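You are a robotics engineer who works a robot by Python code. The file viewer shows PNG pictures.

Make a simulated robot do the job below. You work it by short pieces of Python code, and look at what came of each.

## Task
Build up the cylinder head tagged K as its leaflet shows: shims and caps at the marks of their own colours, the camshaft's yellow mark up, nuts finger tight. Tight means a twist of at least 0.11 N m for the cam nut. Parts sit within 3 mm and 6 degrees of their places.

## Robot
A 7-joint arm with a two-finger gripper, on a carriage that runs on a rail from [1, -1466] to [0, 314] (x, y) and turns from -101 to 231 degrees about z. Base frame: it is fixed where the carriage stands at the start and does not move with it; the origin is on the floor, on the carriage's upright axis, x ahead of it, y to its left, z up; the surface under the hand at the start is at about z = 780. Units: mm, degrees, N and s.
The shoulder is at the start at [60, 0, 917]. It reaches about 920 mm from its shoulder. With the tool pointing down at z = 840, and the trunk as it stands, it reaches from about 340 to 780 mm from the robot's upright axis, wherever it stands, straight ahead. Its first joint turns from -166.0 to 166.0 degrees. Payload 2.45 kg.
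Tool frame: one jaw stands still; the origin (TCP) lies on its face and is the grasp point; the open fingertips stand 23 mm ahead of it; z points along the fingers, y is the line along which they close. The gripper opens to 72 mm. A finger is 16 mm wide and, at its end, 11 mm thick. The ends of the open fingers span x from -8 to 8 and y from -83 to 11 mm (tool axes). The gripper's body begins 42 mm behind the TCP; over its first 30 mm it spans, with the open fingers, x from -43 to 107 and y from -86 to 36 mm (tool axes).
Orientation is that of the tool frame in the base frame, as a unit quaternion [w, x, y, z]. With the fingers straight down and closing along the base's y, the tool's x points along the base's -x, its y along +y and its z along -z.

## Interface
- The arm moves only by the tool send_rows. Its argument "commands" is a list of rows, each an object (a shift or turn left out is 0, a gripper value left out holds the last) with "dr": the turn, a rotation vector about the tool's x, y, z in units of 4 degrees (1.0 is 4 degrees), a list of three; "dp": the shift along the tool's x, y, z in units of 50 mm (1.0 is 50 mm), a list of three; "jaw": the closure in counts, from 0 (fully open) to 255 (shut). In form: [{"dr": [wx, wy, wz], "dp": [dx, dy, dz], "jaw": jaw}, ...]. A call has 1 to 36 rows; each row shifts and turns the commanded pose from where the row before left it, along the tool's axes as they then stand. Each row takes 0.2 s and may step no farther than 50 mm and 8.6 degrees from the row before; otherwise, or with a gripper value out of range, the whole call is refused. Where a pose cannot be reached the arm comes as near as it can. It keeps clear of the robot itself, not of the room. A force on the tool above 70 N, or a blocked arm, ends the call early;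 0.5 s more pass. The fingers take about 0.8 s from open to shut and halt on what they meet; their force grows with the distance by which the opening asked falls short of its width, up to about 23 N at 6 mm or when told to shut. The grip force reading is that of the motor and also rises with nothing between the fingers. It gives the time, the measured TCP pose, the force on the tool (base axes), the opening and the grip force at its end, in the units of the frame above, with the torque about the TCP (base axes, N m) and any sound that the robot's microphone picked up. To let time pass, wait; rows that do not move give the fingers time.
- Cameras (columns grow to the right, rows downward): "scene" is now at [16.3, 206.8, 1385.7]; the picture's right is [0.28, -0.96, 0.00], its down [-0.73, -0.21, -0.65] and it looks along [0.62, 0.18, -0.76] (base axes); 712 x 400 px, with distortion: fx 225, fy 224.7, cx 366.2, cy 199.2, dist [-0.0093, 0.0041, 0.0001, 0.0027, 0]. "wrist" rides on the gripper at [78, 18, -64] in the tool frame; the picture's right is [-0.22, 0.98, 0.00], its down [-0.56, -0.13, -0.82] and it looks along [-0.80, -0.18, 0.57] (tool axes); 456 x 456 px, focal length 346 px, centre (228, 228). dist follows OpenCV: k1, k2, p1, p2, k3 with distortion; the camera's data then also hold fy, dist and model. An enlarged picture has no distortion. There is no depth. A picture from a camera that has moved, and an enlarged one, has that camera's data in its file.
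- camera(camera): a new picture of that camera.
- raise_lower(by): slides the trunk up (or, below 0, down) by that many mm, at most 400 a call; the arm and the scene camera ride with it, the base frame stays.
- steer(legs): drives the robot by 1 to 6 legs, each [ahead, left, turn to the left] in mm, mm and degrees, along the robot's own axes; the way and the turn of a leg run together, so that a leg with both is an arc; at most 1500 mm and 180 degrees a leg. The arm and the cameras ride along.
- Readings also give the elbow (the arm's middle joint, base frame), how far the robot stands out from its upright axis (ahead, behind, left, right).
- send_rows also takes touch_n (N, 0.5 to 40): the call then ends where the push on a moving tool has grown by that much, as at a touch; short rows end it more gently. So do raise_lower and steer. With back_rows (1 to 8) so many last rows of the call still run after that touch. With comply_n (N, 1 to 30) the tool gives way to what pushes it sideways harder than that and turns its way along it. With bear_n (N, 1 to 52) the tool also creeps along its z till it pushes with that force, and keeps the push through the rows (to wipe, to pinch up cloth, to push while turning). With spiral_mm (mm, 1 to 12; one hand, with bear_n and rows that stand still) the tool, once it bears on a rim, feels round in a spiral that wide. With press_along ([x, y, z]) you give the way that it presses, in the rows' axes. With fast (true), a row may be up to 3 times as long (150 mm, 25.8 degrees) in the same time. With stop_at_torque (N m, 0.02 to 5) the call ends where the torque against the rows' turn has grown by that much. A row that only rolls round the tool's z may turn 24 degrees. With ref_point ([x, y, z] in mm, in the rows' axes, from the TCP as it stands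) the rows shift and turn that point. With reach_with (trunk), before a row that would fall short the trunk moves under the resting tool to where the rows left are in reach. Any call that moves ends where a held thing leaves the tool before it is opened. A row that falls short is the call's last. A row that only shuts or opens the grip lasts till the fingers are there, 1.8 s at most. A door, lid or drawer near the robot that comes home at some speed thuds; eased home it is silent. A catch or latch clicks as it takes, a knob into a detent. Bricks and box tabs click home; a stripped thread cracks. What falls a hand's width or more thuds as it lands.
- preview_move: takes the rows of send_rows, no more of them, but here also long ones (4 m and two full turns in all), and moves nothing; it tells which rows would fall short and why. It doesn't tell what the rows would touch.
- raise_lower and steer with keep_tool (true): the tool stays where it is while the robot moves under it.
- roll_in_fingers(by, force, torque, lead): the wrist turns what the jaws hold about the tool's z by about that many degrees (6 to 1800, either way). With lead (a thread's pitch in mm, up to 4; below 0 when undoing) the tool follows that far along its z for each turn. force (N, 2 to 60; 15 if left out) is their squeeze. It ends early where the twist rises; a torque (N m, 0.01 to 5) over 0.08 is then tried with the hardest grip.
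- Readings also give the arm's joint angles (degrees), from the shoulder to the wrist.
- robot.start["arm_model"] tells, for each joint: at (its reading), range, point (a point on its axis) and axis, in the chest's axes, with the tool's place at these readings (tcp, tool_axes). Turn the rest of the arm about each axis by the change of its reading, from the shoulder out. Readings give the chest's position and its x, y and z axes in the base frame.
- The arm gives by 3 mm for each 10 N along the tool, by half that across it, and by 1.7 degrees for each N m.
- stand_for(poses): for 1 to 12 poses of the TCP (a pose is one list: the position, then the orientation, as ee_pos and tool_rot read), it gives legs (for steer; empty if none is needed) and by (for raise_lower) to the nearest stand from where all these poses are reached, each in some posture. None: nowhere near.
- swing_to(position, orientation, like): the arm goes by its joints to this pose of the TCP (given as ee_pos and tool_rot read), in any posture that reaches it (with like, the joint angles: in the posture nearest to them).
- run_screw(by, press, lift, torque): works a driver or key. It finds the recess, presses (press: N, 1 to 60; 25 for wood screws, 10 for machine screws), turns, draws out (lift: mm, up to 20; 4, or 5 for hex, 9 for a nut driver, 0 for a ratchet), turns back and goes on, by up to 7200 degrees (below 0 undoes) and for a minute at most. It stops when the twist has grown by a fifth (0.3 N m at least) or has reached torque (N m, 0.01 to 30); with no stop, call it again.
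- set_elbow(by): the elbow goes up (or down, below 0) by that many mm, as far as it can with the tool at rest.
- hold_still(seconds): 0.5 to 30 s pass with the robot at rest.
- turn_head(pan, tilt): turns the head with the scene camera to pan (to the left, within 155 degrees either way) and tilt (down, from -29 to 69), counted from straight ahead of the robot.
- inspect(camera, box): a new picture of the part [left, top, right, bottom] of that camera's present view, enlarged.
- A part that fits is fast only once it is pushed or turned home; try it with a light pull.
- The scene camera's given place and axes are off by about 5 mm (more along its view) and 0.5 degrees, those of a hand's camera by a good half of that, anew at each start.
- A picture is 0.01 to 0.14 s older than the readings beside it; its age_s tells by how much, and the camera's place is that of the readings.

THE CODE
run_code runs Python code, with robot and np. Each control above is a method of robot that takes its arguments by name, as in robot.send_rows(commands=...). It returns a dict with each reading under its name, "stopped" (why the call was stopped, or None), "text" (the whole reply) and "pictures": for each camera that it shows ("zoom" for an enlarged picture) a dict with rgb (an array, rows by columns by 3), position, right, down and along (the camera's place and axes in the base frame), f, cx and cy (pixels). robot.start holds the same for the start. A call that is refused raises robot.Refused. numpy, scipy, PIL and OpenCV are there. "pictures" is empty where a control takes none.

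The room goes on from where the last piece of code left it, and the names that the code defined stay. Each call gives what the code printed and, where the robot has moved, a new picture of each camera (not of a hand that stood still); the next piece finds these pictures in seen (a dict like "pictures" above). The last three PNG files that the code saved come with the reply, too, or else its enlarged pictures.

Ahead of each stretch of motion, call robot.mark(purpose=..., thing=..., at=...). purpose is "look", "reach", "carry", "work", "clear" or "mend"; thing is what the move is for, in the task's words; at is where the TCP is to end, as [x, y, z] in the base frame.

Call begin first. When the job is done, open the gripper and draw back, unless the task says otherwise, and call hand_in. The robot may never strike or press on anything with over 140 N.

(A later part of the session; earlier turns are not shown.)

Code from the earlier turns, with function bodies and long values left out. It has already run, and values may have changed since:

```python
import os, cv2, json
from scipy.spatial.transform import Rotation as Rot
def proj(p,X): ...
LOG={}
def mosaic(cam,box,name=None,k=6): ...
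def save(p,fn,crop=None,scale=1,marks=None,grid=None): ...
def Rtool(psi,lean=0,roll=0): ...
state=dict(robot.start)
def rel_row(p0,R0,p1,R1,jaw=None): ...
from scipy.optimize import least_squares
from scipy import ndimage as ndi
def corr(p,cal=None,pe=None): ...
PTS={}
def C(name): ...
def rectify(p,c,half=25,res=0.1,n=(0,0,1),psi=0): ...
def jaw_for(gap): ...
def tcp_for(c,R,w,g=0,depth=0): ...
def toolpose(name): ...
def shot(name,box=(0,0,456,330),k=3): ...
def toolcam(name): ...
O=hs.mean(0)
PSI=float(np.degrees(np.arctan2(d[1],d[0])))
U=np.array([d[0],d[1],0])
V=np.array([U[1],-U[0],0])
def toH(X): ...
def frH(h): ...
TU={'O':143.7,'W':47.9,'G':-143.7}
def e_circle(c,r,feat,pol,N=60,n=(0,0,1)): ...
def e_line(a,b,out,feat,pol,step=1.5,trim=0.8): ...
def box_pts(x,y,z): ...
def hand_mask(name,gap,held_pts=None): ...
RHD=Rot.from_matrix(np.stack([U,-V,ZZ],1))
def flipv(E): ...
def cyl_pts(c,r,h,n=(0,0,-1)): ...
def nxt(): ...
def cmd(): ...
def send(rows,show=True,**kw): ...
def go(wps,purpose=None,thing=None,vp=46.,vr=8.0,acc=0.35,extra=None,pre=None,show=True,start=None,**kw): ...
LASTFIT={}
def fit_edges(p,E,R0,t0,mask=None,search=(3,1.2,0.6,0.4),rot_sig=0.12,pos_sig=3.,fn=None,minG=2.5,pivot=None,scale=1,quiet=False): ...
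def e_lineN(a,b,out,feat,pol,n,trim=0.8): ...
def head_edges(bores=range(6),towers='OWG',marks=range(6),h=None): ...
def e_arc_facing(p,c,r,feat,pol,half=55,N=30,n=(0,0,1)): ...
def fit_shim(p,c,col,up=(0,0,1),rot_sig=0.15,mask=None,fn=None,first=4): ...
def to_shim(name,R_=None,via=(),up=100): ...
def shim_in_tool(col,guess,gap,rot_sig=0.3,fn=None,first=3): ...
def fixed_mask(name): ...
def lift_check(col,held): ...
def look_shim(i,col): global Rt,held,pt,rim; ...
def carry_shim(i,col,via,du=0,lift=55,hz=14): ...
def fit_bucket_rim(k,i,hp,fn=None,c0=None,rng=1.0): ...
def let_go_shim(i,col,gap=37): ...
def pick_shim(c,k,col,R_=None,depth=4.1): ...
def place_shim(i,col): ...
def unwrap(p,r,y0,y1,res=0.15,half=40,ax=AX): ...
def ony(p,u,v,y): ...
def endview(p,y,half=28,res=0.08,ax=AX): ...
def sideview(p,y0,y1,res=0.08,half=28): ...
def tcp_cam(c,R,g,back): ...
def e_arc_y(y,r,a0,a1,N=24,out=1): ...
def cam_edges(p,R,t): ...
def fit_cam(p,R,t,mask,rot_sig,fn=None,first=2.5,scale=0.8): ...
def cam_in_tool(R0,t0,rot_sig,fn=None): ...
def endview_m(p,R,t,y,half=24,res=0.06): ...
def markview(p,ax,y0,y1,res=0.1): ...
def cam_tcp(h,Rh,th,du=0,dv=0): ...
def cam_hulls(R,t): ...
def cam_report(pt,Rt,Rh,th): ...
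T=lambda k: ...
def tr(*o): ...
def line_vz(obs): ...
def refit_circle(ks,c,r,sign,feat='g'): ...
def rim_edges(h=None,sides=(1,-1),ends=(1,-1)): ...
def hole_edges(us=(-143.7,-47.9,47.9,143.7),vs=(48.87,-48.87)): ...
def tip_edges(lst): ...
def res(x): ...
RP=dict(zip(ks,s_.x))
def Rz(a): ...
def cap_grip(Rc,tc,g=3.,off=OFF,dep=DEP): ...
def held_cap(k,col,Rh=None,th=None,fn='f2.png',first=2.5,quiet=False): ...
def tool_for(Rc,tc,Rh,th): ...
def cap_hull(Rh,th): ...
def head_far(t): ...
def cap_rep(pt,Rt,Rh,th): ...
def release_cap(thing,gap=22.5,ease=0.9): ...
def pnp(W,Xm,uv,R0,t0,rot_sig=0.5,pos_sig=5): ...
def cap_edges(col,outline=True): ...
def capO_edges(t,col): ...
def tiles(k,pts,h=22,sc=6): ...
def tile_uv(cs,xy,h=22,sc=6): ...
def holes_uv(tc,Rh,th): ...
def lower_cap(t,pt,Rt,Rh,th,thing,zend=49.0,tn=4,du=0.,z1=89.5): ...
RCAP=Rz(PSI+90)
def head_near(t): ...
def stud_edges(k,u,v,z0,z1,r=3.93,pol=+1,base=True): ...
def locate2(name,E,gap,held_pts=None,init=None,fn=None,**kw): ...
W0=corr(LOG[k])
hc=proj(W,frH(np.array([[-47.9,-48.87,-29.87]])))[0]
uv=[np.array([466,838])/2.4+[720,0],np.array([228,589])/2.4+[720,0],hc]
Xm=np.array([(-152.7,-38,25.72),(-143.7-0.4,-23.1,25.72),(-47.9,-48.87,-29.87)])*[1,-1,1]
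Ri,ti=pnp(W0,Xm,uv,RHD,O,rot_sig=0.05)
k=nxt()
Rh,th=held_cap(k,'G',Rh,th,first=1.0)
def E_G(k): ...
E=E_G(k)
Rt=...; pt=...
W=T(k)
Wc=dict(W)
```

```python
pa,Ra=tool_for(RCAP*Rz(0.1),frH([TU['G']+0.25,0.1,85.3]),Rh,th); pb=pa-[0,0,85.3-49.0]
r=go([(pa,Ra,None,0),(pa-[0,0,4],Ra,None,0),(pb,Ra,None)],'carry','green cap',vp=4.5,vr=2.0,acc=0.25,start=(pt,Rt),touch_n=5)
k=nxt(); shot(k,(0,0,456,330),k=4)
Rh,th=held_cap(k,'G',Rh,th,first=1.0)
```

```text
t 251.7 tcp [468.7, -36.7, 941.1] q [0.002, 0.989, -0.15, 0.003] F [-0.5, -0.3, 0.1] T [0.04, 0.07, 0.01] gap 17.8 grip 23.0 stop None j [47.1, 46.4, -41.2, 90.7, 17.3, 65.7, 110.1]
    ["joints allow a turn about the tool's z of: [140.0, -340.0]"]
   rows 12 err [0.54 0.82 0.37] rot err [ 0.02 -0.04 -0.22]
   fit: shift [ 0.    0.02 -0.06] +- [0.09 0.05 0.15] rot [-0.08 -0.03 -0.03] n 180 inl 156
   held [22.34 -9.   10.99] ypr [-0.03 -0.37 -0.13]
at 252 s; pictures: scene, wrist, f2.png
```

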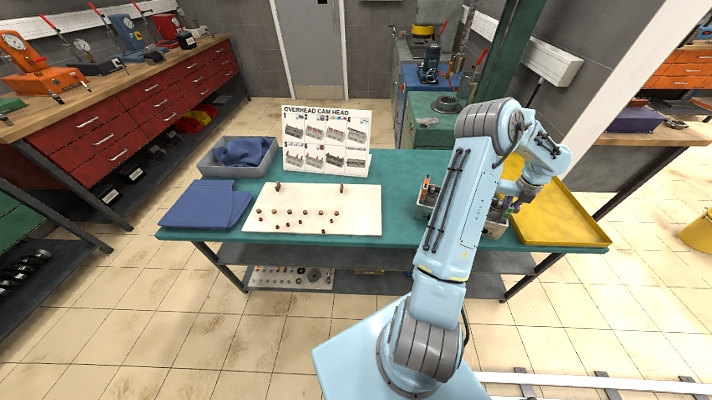

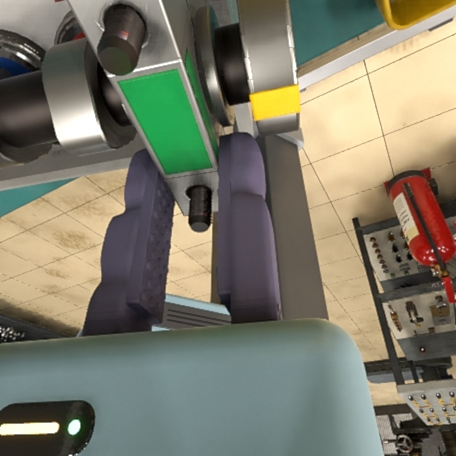

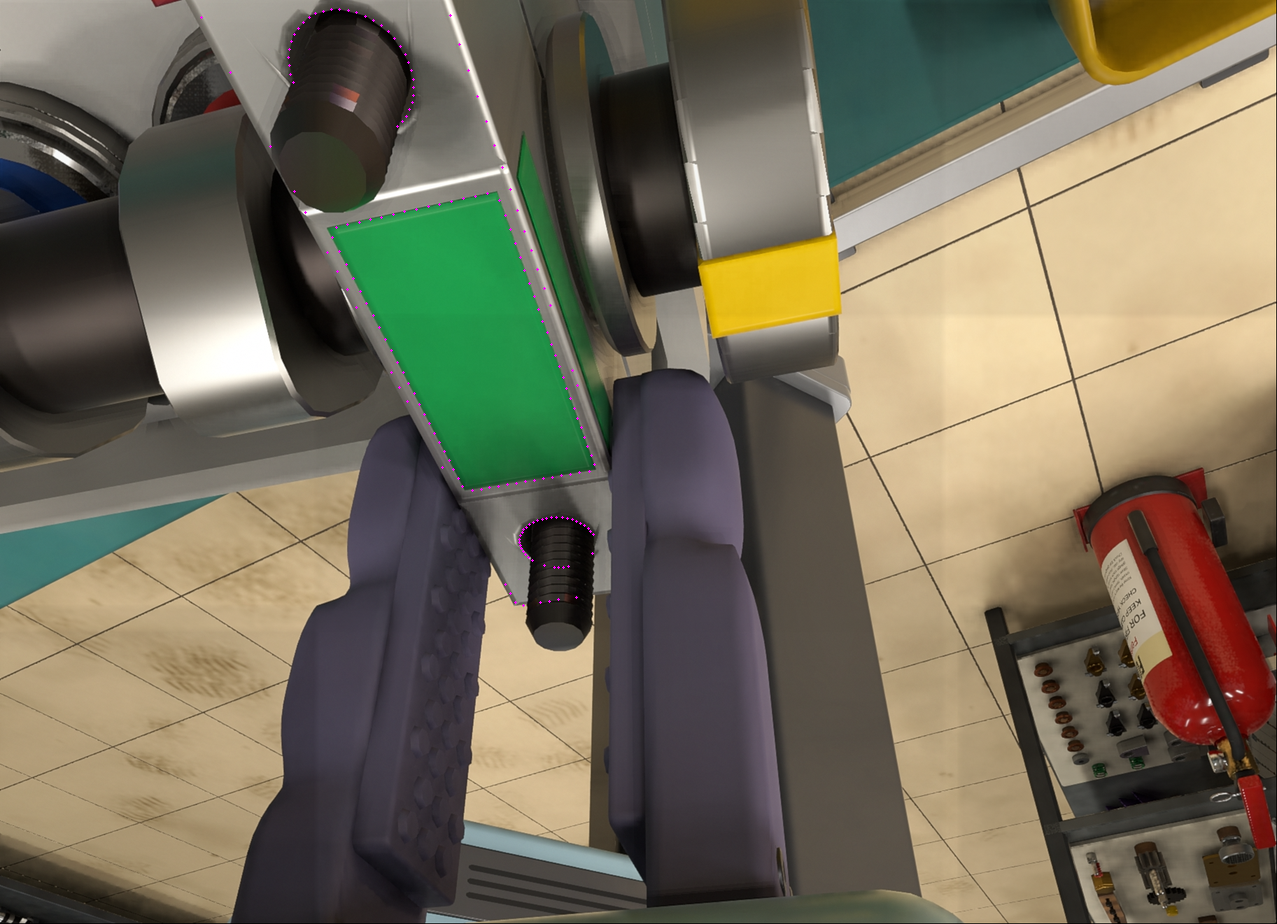

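```python
E=e_lineN((-145,-RP['vo'],RP['z']),(20,-RP['vo'],RP['z']),(0,-1,0),'g',0,90)+e_lineN((-110,-RP['vi'],RP['z']),(20,-RP['vi'],RP['z']),(0,-1,0),'g',+1,70)+tip_edges([('G',27),('G',-27)])
pt,Rt=locate2(k,E,18,None,rot_sig=0.25,minG=0.8,search=(1.5,0.8,0.5,0.35)); cap_rep(pt,Rt,Rh,th)
p=mosaic('scene',[252,205,340,240],'S19'); Sn=corr(p)
NUT={i:np.array([*PTS[f'n{i}'][:2],800.7]) for i in range(1,7)}
ims=[np.ascontiguousarray(rectify(Sn,NUT[i],14,0.07)) for i in range(1,7)]
save(np.vstack([np.hstack(ims[:3]),np.hstack(ims[3:])]),'f1.png')
W18=C('W18'); uv=proj(W18,np.array([NUT[2],NUT[3],NUT[5]])); print(uv)
save(np.hstack([W18['rgb'][int(v)-130:int(v)+70,max(0,int(u)-100):max(0,int(u)-100)+200] for u,v in uv]),'f2.png',scale=2.2)
```

```text
fit: shift [-0.27 -1.11  0.88] +- [0.12 0.18 0.12] rot [-0.08 -0.24 -0.01] n 118 inl 113
   cap top centre [-143.02   -0.35   48.76] ypr [-0.19 -0.23  0.01] hole bottoms [-142.93  -27.45   24.87] [-143.11   26.55   24.65]
[[1538.55  371.23]
 [1213.43  486.23]
 [  97.46  592.87]]
at 252 s; pictures: f1.png, f2.png
```

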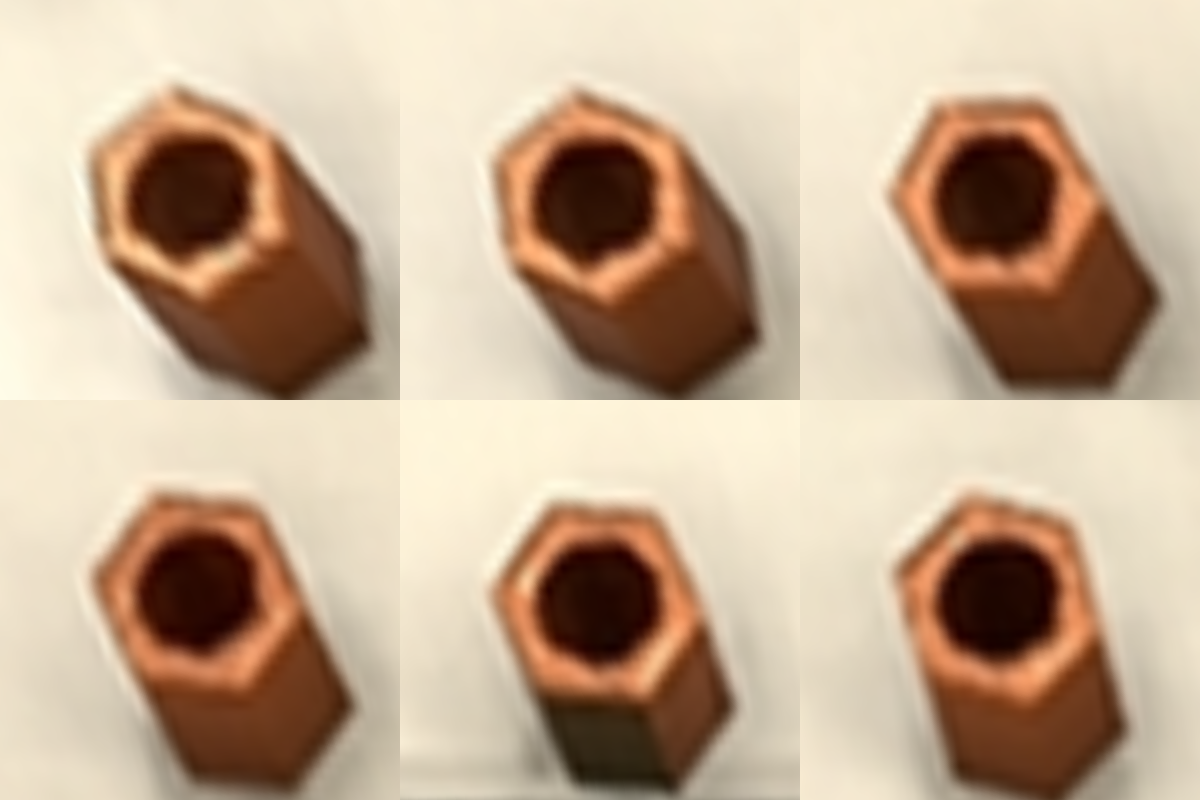

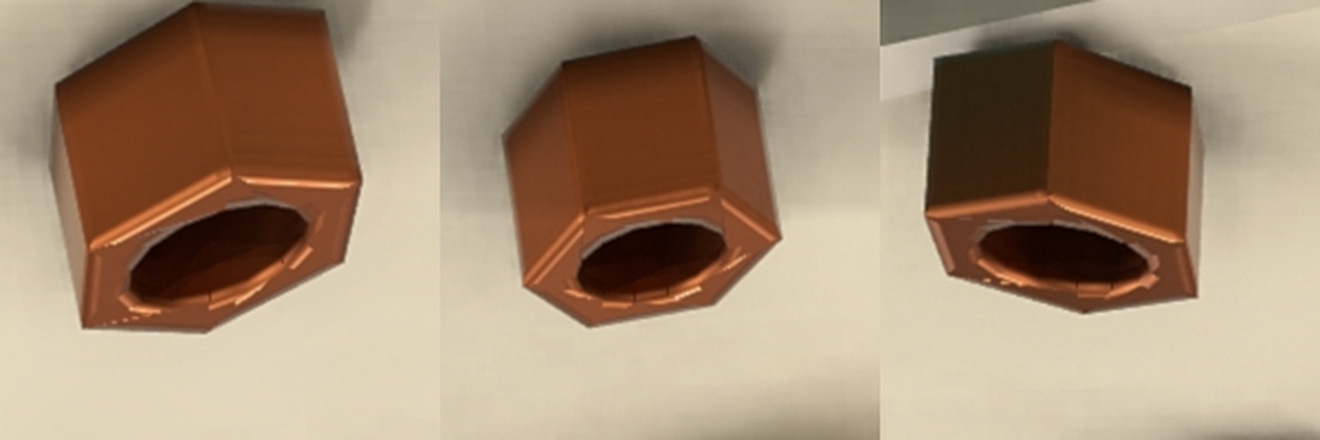

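```python
NAZ={1:9.,2:8.,3:28.,4:22.,5:25.,6:13.}
AF=13.0; NH=10.0
def nut_edges(p,R,t,hole=True,feat='b',bottom=True):
    """model: origin at the centre of the top face, x to a corner, z up"""
    cam=R.inv().apply(p['position']-t); rc=AF/2/np.cos(np.pi/6); a=np.radians(60*np.arange(7)); Cn=np.stack([rc*np.cos(a),rc*np.sin(a),0*a],1)
    nn=np.stack([np.cos(a+np.pi/6),np.sin(a+np.pi/6),0*a],1); vis=(nn@cam)>AF/2; E=[]; dz=np.array([0,0,-NH])
    for i in range(6):
        if vis[i]:
            if bottom: E+=e_line(Cn[i]+dz,Cn[i+1]+dz,nn[i],'g',+1,0.4,0.4)
        else: E+=e_line(Cn[i],Cn[i+1],nn[i],'g',0,0.4,0.4)
        j=(i+1)%6
        if vis[i]!=vis[j]:
            o=nn[j] if vis[i] else nn[i]; vd=(cam-Cn[i+1])*[1,1,0]; vd/=np.linalg.norm(vd); o=Cn[i+1]-vd*(Cn[i+1]@vd); E+=e_line(Cn[i+1],Cn[i+1]+dz,o/np.linalg.norm(o),'g',0,0.5,0.4)
    if hole: E+=e_circle((0,0,0),RHOLE,'g',+1,N=40)
    return E
RHOLE=4.3
def fit_nut(p,R,t,mask,first=2.5,rot_sig=0.3,fn=None,yaw_free=True):
    for srch in ((first,1.2),(0.8,0.5),(0.4,0.3)):
        R,t=fit_edges(p,nut_edges(p,R,t),R,t,mask,search=srch,rot_sig=np.array([rot_sig,rot_sig,6.]),pivot=t,quiet=srch[0]!=0.4,minG=2)
    if fn:
        uv=proj(p,R.apply(np.array([e[0] for e in nut_edges(p,R,t)]))+t); c=uv.mean(0); save(p,fn,crop=(c[0]-200,c[1]-200,c[0]+200,c[1]+200),scale=2,marks=uv)
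    return R,t
NDEP=8.6
def nut_grip(t,psi,g=3.,dep=NDEP): R=Rtool(psi); return tcp_for(t,R,AF,g,dep),R
pg,Rg=nut_grip(NUT[6],NAZ[6]-120); print(pg)
p0,R0=cmd()
robot.mark(purpose='clear',thing='green cap',at=[round(float(v),1) for v in p0+[0,0,12]])
send([{'jaw':jaw_for(22.5)},{'dp':[0,0.7/50,0]}])
p0,R0=cmd()
r=go([(p0+[0,0,44],R0,None,12),(p0+[0,50,80],Rtool(-190),None,45),([485,380,1010],Rtool(-125),jaw_for(20),90),(pg+[0,-15,90],Rg,jaw_for(20),50),(pg+[0,0,27],Rg,None)],'reach','nut')
k=nxt(); shot(k,(60,0,360,250),k=6); W=C(k)
Rn,tn=fit_nut(W,Rz(NAZ[6]-120),NUT[6],hand_mask(k,20),fn='f1.png'); print(k,tn,Rn.as_euler('ZYX',degrees=True))
```

```text
[496.9  593.54 815.1 ]
t 252.6 tcp [468.8, -39.1, 941.8] q [0.002, 0.989, -0.15, 0.003] F [0.7, 0.2, -0.5] T [0.01, 0.0, -0.05] gap 22.8 grip 0.0 stop None j [47.2, 46.5, -41.2, 90.5, 17.3, 65.9, 110.1]
    ["joints allow a turn about the tool's z of: [140.0, -340.0]"]
t 256.9 tcp [498.4, 594.2, 841.4] q [-0.001, 0.804, 0.595, 0.0] F [-0.7, -0.2, 0.7] T [-0.04, -0.02, 0.02] gap 19.7 grip 0.0 stop None j [-9.5, 45.3, -14.3, 104.1, 9.2, 38.2, 110.7]
    ["joints allow a turn about the tool's z of: [160.0, -340.0]"]
   rows 19 err [ 1.5   0.66 -0.7 ] rot err [0.09 0.07 0.01]
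   fit: shift [0.01 0.01 0.03] +- [0.09 0.1  0.17] rot [ 0.05 -0.02 -0.01] n 183 inl 141
W76 [486.3  598.15 799.62] [-104.56    0.11    0.03]
at 257 s; pictures: scene, wrist, f1.png
```

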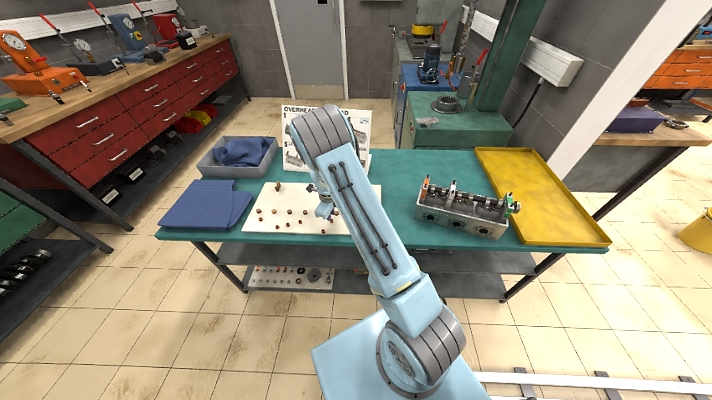

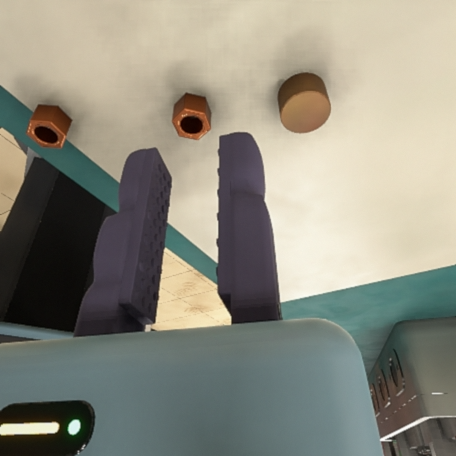

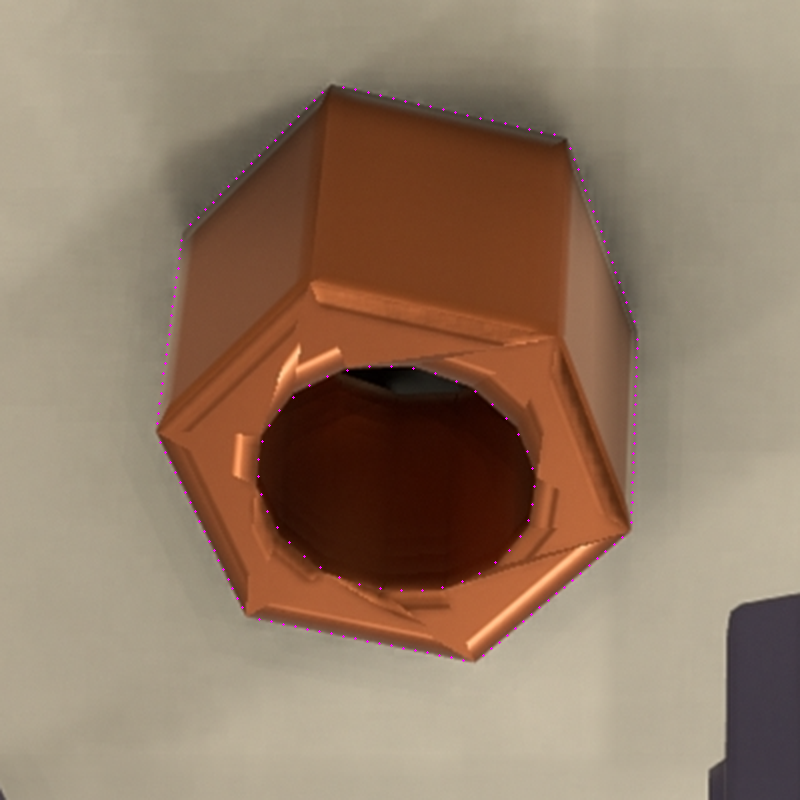

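```python
def grip_nut(k,Rn,tn):
    psi=Rn.as_euler('ZYX',degrees=True)[0]
    p1,Rg=nut_grip(tn,psi,2.0); p2,_=nut_grip(tn,psi,0.5)
    return go([(p1+[0,0,12],Rg,None,5),(p1+[0,0,4],Rg,None,3),(p2,Rg,None)],'reach','nut',vp=14,start=toolpose(k),extra=[{'jaw':255},{}])
def held_nut(k,Rh=None,th=None,fn='f2.png',first=1.5):
    if Rh is None: Rh=Rtool(0).inv(); th=np.array([0,-6.5,23-NDEP])
    tc=toolcam(k); m=np.zeros(tc['rgb'].shape[:2],np.uint8)
    cv2.fillConvexPoly(m,cv2.convexHull(np.clip(proj(tc,box_pts((-8.3,8.3),(-0.3,15),(-42,23.3))),-2e4,2e4).astype(np.int32)),1)
    for srch in ((first,1.0),(0.6,0.4,0.3)):
        E=[(e[0],e[1],e[2],'r',-1) if np.hypot(*e[0][:2])>5 else e for e in nut_edges(tc,Rh,th)]
        Rh,th=fit_edges(tc,E,Rh,th,m>0,search=srch,rot_sig=np.array([0.5,2.5,1.0]),pivot=th,quiet=srch[0]==first,minG=1.5)
    uv=proj(tc,Rh.apply(np.array([e[0] for e in E]))+th); c=uv.mean(0); save(tc,fn,crop=(c[0]-230,c[1]-230,c[0]+230,c[1]+230),scale=1.7,marks=uv)
    print('   held nut',th,'ypr',(Rtool(0)*Rh).as_euler('ZYX',degrees=True)); return Rh,th
r=grip_nut(k,Rn,tn)
k=nxt(); shot(k,(110,60,300,250),k=6); Rh,th=held_nut(k)
```

```text
t 258.8 tcp [492.7, 595.5, 814.1] q [0.0, 0.79, 0.613, 0.001] F [1.0, -0.7, 0.2] T [0.0, -0.03, -0.01] gap 12.4 grip 22.6 stop None j [-8.8, 47.9, -12.6, 104.7, 10.7, 34.0, 109.2]
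    ['mean force: [-0.09, -0.04, -0.15]', "joints allow a turn about the tool's z of: [160.0, -340.0]"]
   rows 7 err [-0.37 -0.89  0.08] rot err [ 0.07 -0.09  0.18]
   fit: shift [-0.47 -0.26  0.53] +- [0.21 0.09 0.23] rot [-0.38  0.07 -0.04] n 111 inl 86
   held nut [-3.22 -7.17 17.81] ypr [-0.12  0.22  0.54]
at 259 s; pictures: scene, wrist, f2.png
```

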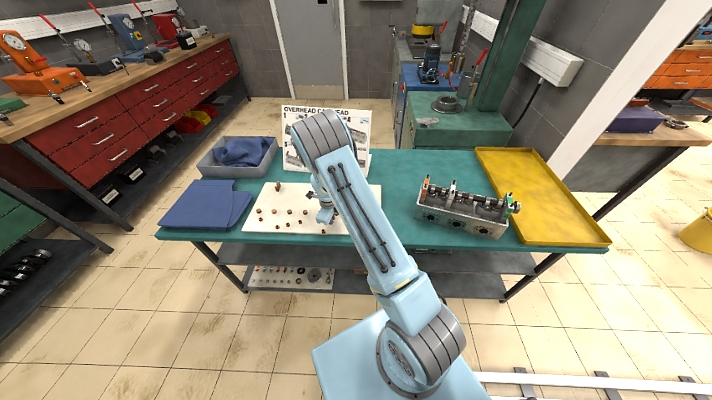

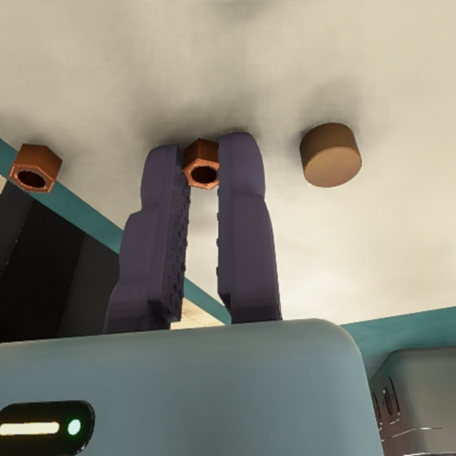

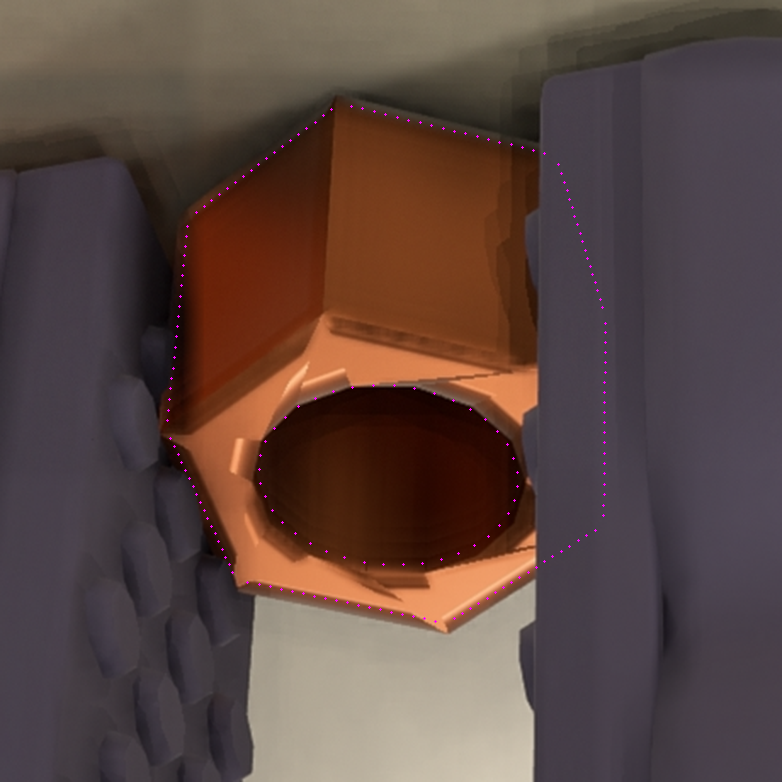

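```python
def held_nut(k,Rh=None,th=None,fn='f2.png',first=1.2,pos_sig=1.0):
    if Rh is None: Rh=Rtool(0).inv(); th=np.array([0,-6.45,23-NDEP])
    tc=toolcam(k); m=np.zeros(tc['rgb'].shape[:2],np.uint8)
    cv2.fillConvexPoly(m,cv2.convexHull(np.clip(proj(tc,box_pts((-8.3,8.3),(-0.3,15),(-42,23.3))),-2e4,2e4).astype(np.int32)),1)
    for srch in ((first,0.7),(0.4,0.3,0.25)):
        E=[]
        for e in nut_edges(tc,Rh,th):
            if np.hypot(*e[0][:2])<5: E.append(e)
            elif e[0][1]<-6.2 or (e[0][1]<-4.5 and e[0][0]>0): E.append((e[0],e[1],e[2],'o',-1))
            else: E.append((e[0],e[1],e[2],'g',0))
        Rh,th=fit_edges(tc,E,Rh,th,m>0,search=srch,rot_sig=np.array([0.4,1.5,0.6]),pos_sig=pos_sig,pivot=th,quiet=srch[0]==first,minG=1.2)
    uv=proj(tc,Rh.apply(np.array([e[0] for e in E]))+th); c=uv.mean(0); save(tc,fn,crop=(c[0]-230,c[1]-230,c[0]+230,c[1]+230),scale=1.7,marks=uv)
    print('   held nut',th,'ypr',(Rtool(0)*Rh).as_euler('ZYX',degrees=True)); return Rh,th
Rh,th=held_nut(k)
```

```text
fit: shift [-0.19 -0.11  0.19] +- [0.21 0.09 0.23] rot [-0.38 -0.33  0.05] n 104 inl 73
   held nut [-1.21 -6.31 15.63] ypr [-0.11 -0.22  0.6 ]
at 259 s; pictures: f2.png
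```

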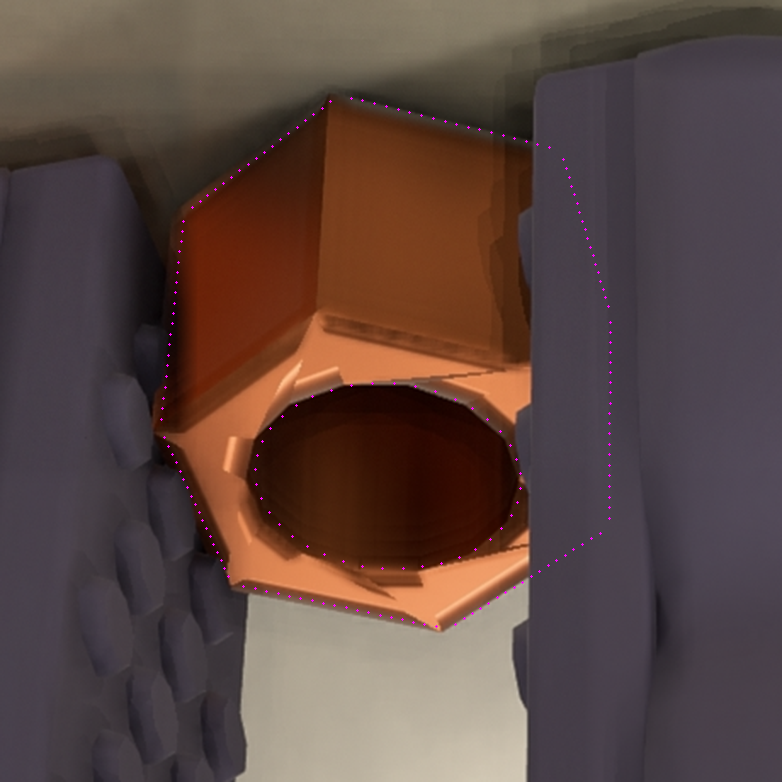

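```python
rc=AF/2/np.cos(np.pi/6)
def ncorn(i,z): a=np.radians(60*i); return (rc*np.cos(a),rc*np.sin(a),z)
XN=np.array([ncorn(0,-NH),ncorn(-1,-NH),ncorn(-1,0),ncorn(-2,0),ncorn(3,0),ncorn(0,0)])
tc=toolcam(k); cs=np.round(proj(tc,Rh.apply(XN)+th)); W6=C('W76'); cs0=np.round(proj(W6,Rn.apply(XN)+tn))
save(np.vstack([tiles(k,cs,h=12,sc=9),tiles('W76',cs0,h=12,sc=9)]),'f1.png'); print(cs,cs0)
```

```text
[[609. 655.]
 [488. 628.]
 [476. 752.]
 [434. 661.]
 [530. 593.]
 [603. 779.]] [[835. 743.]
 [725. 720.]
 [714. 819.]
 [669. 727.]
 [746. 653.]
 [829. 842.]]
at 259 s; pictures: f1.png
```

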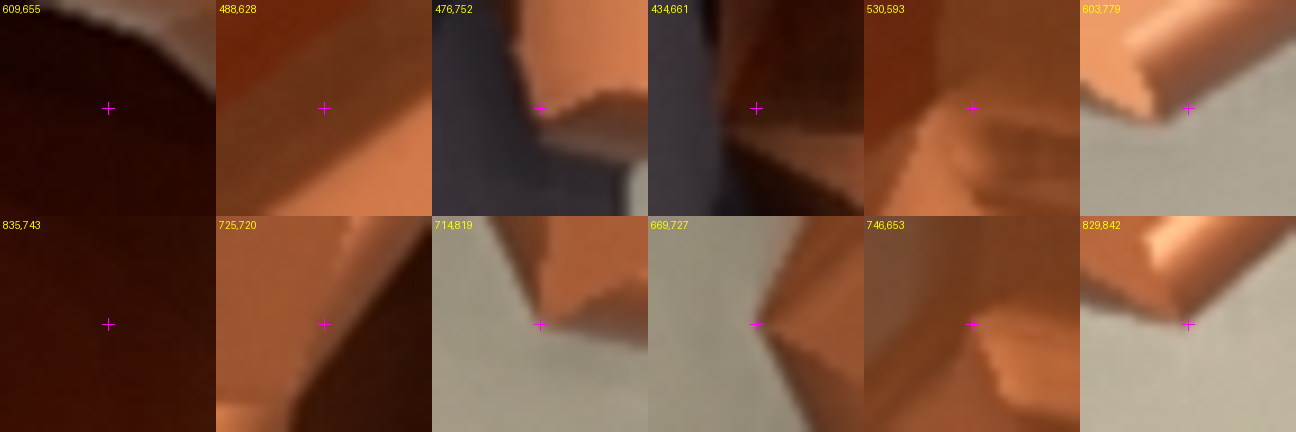

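```python
def radial(p,R,t,r0,band=0.7,N=240):
    th_=np.linspace(0,2*np.pi,N,endpoint=False); rr=np.arange(r0-band,r0+band,0.01)
    X=np.stack([np.cos(th_)[:,None]*rr,np.sin(th_)[:,None]*rr,np.zeros((N,len(rr)))],-1)
    uv=proj(p,R.apply(X.reshape(-1,3))+t).reshape(N,len(rr),2).astype(np.float32)-.5
    f=np.log(p['rgb'].astype(np.float32).mean(2)+15); g=ndi.gaussian_filter1d(cv2.remap(f,uv[...,0],uv[...,1],cv2.INTER_LINEAR),5,axis=1,order=1)
    return th_,rr[g.argmax(1)]
a_,r_=radial(W6,Rn,tn,4.3)
for n in (10,12,14,16):
    z=(r_*np.exp(-1j*n*a_)).mean(); print(n,abs(z),np.degrees(-np.angle(z))/n)
print(r_.mean(),r_.min(),r_.max(),(r_*np.exp(-1j*a_)).mean()*2,(r_*np.exp(-2j*a_)).mean()*2)
uv=np.array([(476.1,755.7),(430.2,663.6),(599.9,781.0),(526.1,592.7)]); Xm=[ncorn(-1,0),ncorn(-2,0),ncorn(0,0),ncorn(3,0)]
R2,t2=pnp(tc,Xm,uv,Rtool(0).inv(),np.array([0,-6.4,14.4]),rot_sig=0.4); print(t2,(Rtool(0)*R2).as_euler('ZYX',degrees=True))
a2,r2=radial(tc,R2,t2,4.3); m=(np.abs(np.degrees(a2)-105)>30); 
s_=least_squares(lambda x:(r2-x[0]-x[1]*np.cos(a2)-x[2]*np.sin(a2))[m],[4.3,0,0],loss='cauchy',f_scale=0.08); print(s_.x)
XB=np.array([ncorn(3,-NH),ncorn(-2,-NH)]); cb=np.round(proj(tc,R2.apply(XB)+t2)); cb0=np.round(proj(W6,Rn.apply(XB)+tn))
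save(np.hstack([tiles(k,cb,h=12,sc=9),tiles('W76',cb0,h=12,sc=9)]),'f1.png'); print(proj(tc,R2.apply(XB)+t2),proj(W6,Rn.apply(XB)+tn))
```

```text
10 0.00440570016233617 4.868363011690583
12 0.004332059116088963 -5.464000745377537
14 0.02213225914639154 -1.400541851439814
16 0.00549214520654254 -8.630790940356546
4.310999999999984 4.1699999999999875 4.679999999999977 (0.028797110618916832+0.012084269251893905j) (0.006363135028480382-0.0004408102014262264j)
   pnp res [-2.2 -0.5  0.7  0.1  1.5 -0.4  0.1  0.8] sd [0.56 0.21 0.57 0.36 0.35 0.25]
[-0.87 -6.35 15.23] [ 0.14 -0.26 -0.06]
[ 4.33  0.01 -0.05]
[[534.11 465.63]
 [443.17 536.89]] [[756.37 553.07]
 [682.43 627.29]]
at 259 s; pictures: f1.png
```

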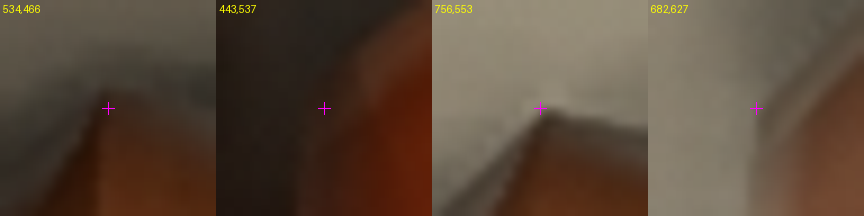

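```python
def held_nut(k,th0=None,fn='f2.png',zsig=0.45):
    tc=toolcam(k); R=Rtool(0).inv(); gap=state['finger_gap']; th0=np.array([0,-6.2,23-NDEP]) if th0 is None else np.array(th0); t=th0.copy(); cam=tc['position']
    for it,band in enumerate((1.3,0.8,0.5,0.4)):
        a2,r2=radial(tc,R,t,4.31,band); m=(np.abs(np.degrees(a2)-100)>32)
        x=least_squares(lambda x:(r2-x[0]-x[1]*np.cos(a2)-x[2]*np.sin(a2))[m],[4.31,0,0],loss='cauchy',f_scale=0.08 if it else 0.3).x
        t=t+R.apply([x[1],x[2],0]); d=(t-cam); L=np.linalg.norm(d); d/=L
        est=np.array([L*(4.31/x[0]-1),(th0[2]-t[2])/d[2],(-gap/2-t[1])/d[1]]); w=1/np.array([0.7,zsig/d[2],0.13/abs(d[1])])**2
        if it: t=t+d*(est@w/w.sum())
    print('   held nut',t,'depth votes',est-est@w/w.sum())
    if fn:
        uv=proj(tc,R.apply(np.array([e[0] for e in nut_edges(tc,R,t)]))+t); c=uv.mean(0); save(tc,fn,crop=(c[0]-230,c[1]-230,c[0]+230,c[1]+230),scale=1.5,marks=uv)
    return R,t
Rh,th=held_nut(k,fn=None)
PSN=PSI-180
def stud(t,v,z): return frH([TU[t],v,z])
def carry_nut(t,v,th,hover=10.):
    Rp=Rtool(PSN); ph=stud(t,v,62.9+hover+NH)-Rp.apply(th); p0,R0=cmd()
    mid=np.array([0.5*(p0[0]+ph[0]),390,1000]) if t!='O' else np.array([0.3*p0[0]+0.7*ph[0],400,995])
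    return go([(p0+[0,0,45],R0,None,25),(mid,None,None,110),(ph+35*U+[0,0,22],Rp,None,35),(ph,Rp,None)],'carry','nut',vp=44,vr=7,acc=0.3,extra=[{}])
r=carry_nut('W',27,th)
k=nxt(); shot(k,(0,0,456,330),k=6); Rh,th=held_nut(k,th); save(LOG[k],'f1.png',scale=0.5)
```

```text
held nut [-0.21 -6.19 14.56] depth votes [ 0.24 -0.24  0.02]
t 262.5 tcp [580.4, 137.5, 976.5] q [-0.001, 0.805, 0.593, -0.001] F [0.1, -0.6, 0.4] T [0.0, 0.01, -0.03] gap 12.4 grip 22.9 stop None j [39.5, 39.1, -18.5, 87.1, -4.0, 65.9, 57.4]
    ["joints allow a turn about the tool's z of: [210.0, -270.0]"]
   rows 17 err [-0.04 -0.22 -1.75] rot err [ 0.02  0.16 -0.06]
   held nut [-0.29 -6.21 14.65] depth votes [ 0.2  -0.13 -0.04]
at 262 s; pictures: scene, wrist, f2.png, f1.png
```

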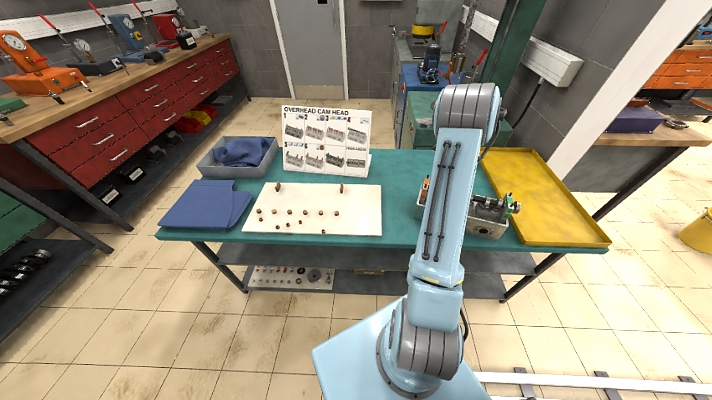

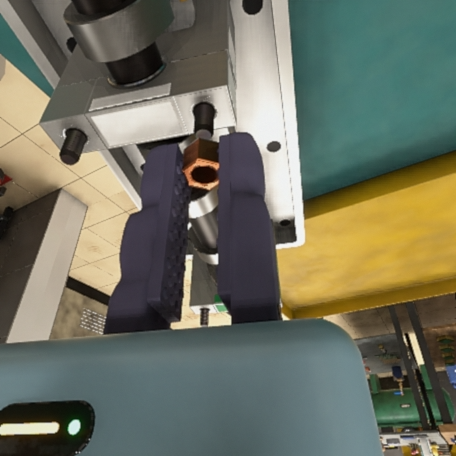

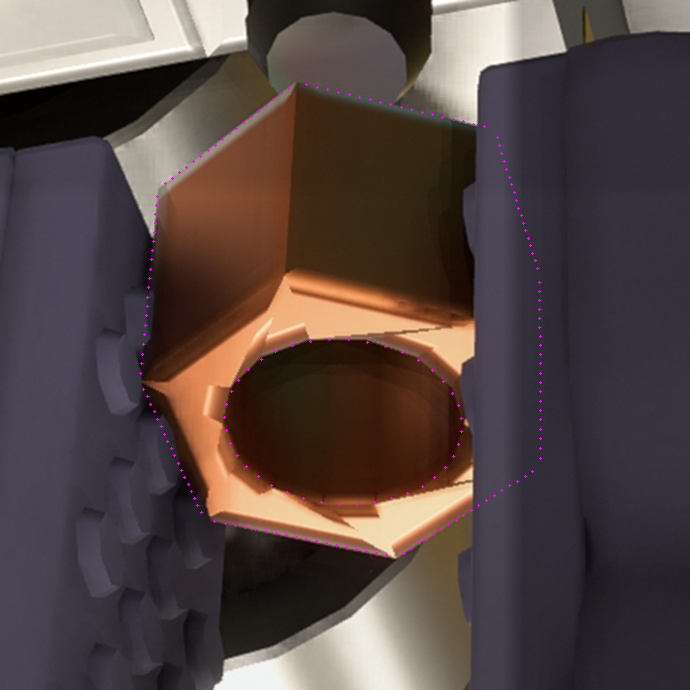

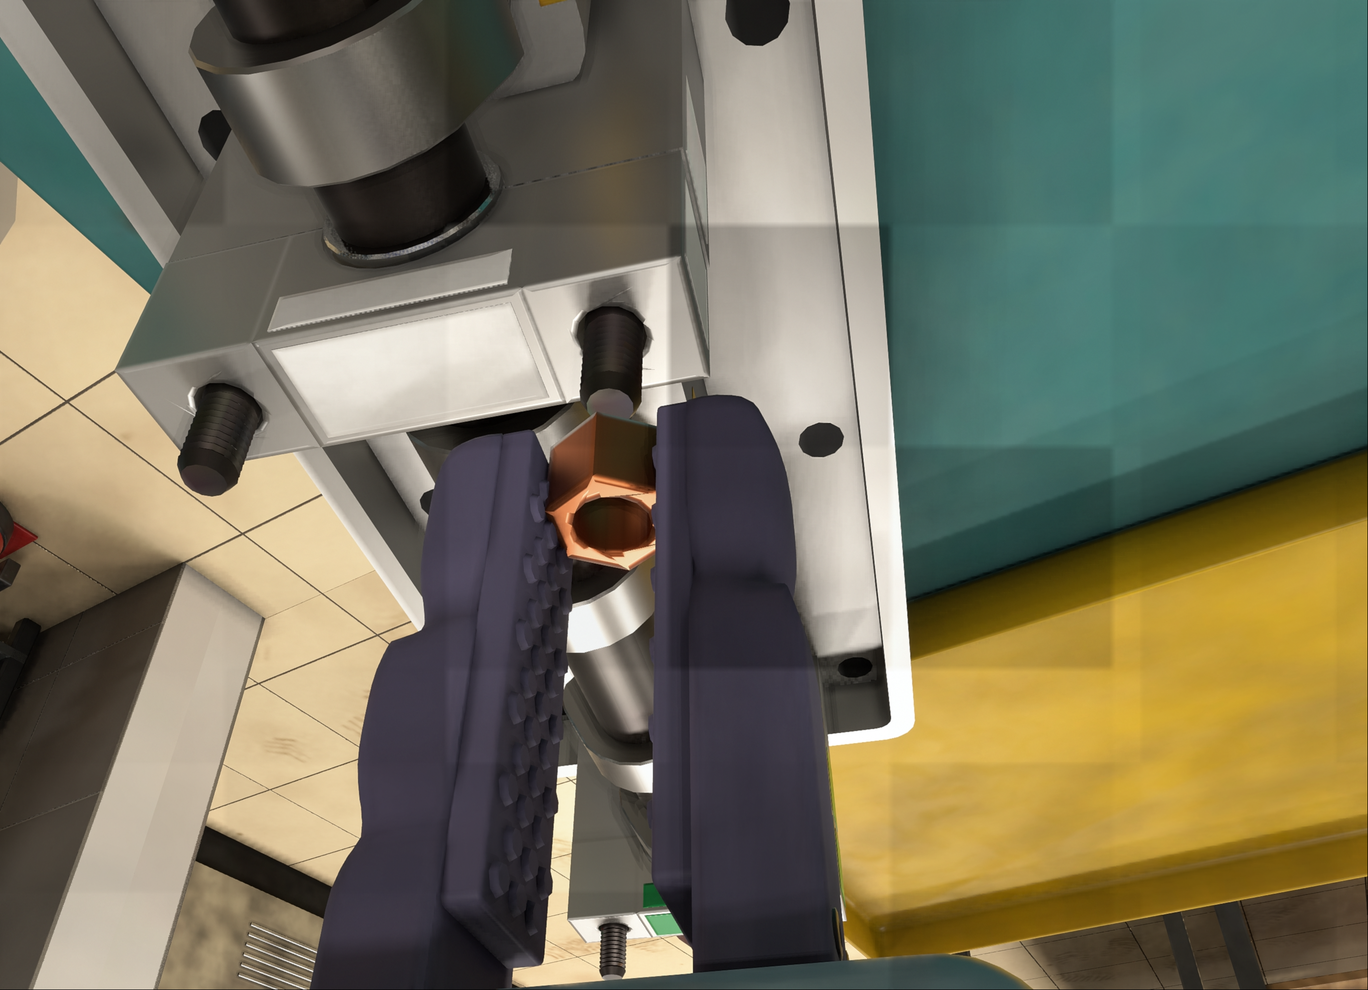

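```python
def nut_hull(th): return [cyl_pts(th,7.6,10,n=(0,0,1))]
def occl_mask(k,pts_list):
    W=corr(LOG[k]); m=np.zeros(W['rgb'].shape[:2],np.uint8)
    for P in pts_list:
        X=frH(np.array(P,float))
        if ((X-W['position'])@W['along']).min()<10: continue
        cv2.fillConvexPoly(m,cv2.convexHull(np.clip(proj(W,X),-2e4,2e4).astype(np.int32)),1)
    return m>0
DONE=[]
def E_nut(k,t):
    W=corr(LOG[k]); E=rim_edges()+hole_edges()
    occ=[box_pts((TU[q]-10.5,TU[q]+10.5),(-39.5,39.5),(-30,51)) for q in 'OWG']+[box_pts((-180,156),(-23,23),(-5,48))]
    m=occl_mask(k,occ); X=frH(np.array([e[0] for e in E])); dep=(X-W['position'])@W['along']; uv=np.clip(proj(W,X),0,np.array(m.shape[::-1])-1).astype(int)
    E=[e for e,a,d in zip(E,uv,dep) if d>20 and not m[a[1],a[0]]][::2]
    for v in (27,-27):
        E+=e_circle((TU[t],v,62.9),2.78,'g',0,N=48)
        if (t,v) not in DONE: E+=stud_edges(k,TU[t],v,54,59,r=3.95,pol=+1,base=False)
    return E
def nut_rep(t,v,pt,Rt,th):
    b=toH(pt+Rt.apply(th+[0,0,NH])); print('   nut bottom - stud tip',b-[TU[t],v,62.9],'tilt',np.degrees(np.arcsin([Rt.apply([0,0,1])@U,Rt.apply([0,0,1])@V])))
pt,Rt=locate2(k,E_nut(k,'W'),12.4,[Rh.apply(np.array([ncorn(i,z) for i in range(6) for z in (0,-NH)]))+th],rot_sig=0.25,minG=1.2,search=(2.5,1.2,0.6,0.35),fn='f1.png',scale=0.5)
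nut_rep('W',27,pt,Rt,th)
W=T(k); uv=proj(W,frH(np.array([e[0] for e in E_nut(k,'W')]))); save(W,'f2.png',crop=(300,550,1400,1050),scale=1.2,marks=uv)
```

```text
fit: shift [-0.31  2.1  -0.68] +- [0.09 0.04 0.06] rot [ 0.13 -0.13  0.03] n 245 inl 202
   nut bottom - stud tip [-0.73  0.74  8.7 ] tilt [-0.1  -0.24]
at 262 s; pictures: f1.png, f2.png
```

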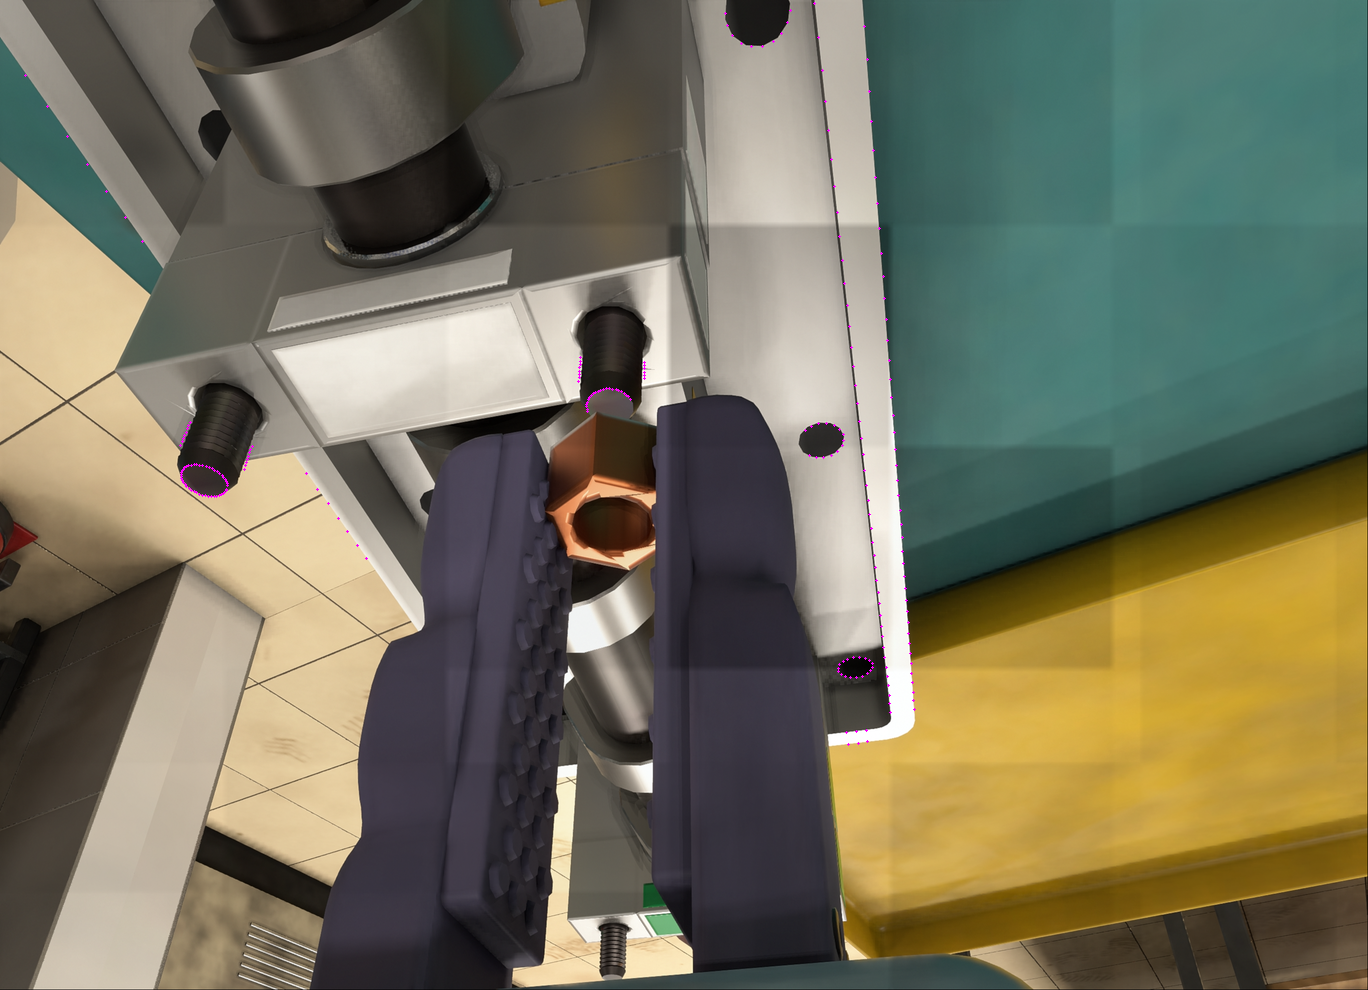

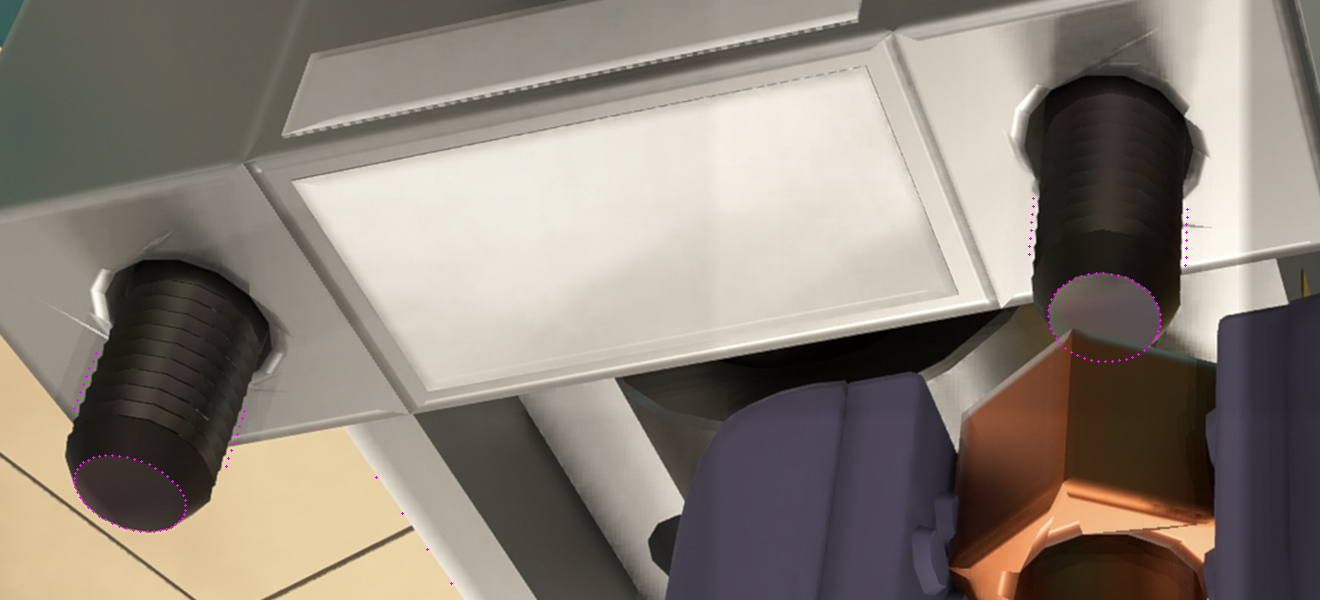

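```python
def set_nut(t,v,pt,Rt,th,tn=3.,zend=-7.):
    Rp=Rtool(PSN); P=lambda z: stud(t,v,62.9+z+NH)-Rp.apply(th)
    z0=toH(pt+Rt.apply(th+[0,0,NH]))[2]-62.9
    rows=[rel_row(pt,Rt,P(z0-3.5),Rp)]; z=z0-3.5
    while z>zend+1e-6:
        dz=min(3.0 if z>2.5 else 1.3,z-zend); rows.append({'dp':[0,0,dz/50]}); z-=dz
    robot.mark(purpose='carry',thing='nut',at=[round(float(x),1) for x in P(-3)])
    return send(rows,touch_n=tn)
def look_nut(t,v,th,fn='f1.png'):
    k=nxt(); shot(k,(0,0,456,330),k=6); Rh,th=held_nut(k,th,fn=None)
    pt,Rt=locate2(k,E_nut(k,t),state['finger_gap'],[Rh.apply(np.array([ncorn(i,z) for i in range(6) for z in (0,-NH)]))+th],rot_sig=0.25,minG=1.2,search=(2.5,1.2,0.6,0.35),fn=fn,scale=0.5)
    nut_rep(t,v,pt,Rt,th); return k,th,pt,Rt
def E_nut(k,t):
    W=corr(LOG[k]); E=rim_edges()+hole_edges()
    occ=[box_pts((TU[q]-10.5,TU[q]+10.5),(-39.5,39.5),(-30,51)) for q in 'OWG']+[box_pts((-180,156),(-23,23),(-5,48))]+[box_pts((TU[q]-8,TU[q]+8),(w-8,w+8),(49,63)) for q in 'OWG' for w in (27,-27)]
    m=occl_mask(k,occ); X=frH(np.array([e[0] for e in E])); dep=(X-W['position'])@W['along']; uv=np.clip(proj(W,X),0,np.array(m.shape[::-1])-1).astype(int)
    E=[e for e,a,d in zip(E,uv,dep) if d>20 and not m[a[1],a[0]]][::2]
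    for v in (27,-27):
        E+=e_circle((TU[t],v,62.9),2.78,'g',0,N=48)
        if (t,v) not in DONE: E+=stud_edges(k,TU[t],v,54,59,r=3.76,pol=+1,base=False)
    return E
r=set_nut('W',27,pt,Rt,th)
k,th,pt,Rt=look_nut('W',27,th)
```

```text
t 264.6 tcp [579.4, 138.4, 962.5] q [0.002, 0.805, 0.593, 0.004] F [0.2, 0.4, 0.0] T [0.01, -0.04, -0.01] gap 12.4 grip 22.6 stop None j [39.6, 39.8, -18.2, 88.6, -2.3, 62.7, 57.9]
    ["joints allow a turn about the tool's z of: [210.0, -270.0]"]
   held nut [-0.31 -6.21 14.69] depth votes [ 0.15 -0.06 -0.06]
   fit: shift [-0.47  0.37  1.42] +- [0.17 0.05 0.06] rot [ 0.09  0.07 -0.04] n 203 inl 191
   nut bottom - stud tip [ 0.1  -0.12 -6.2 ] tilt [0.04 0.37]
at 265 s; pictures: scene, wrist, f1.png
```

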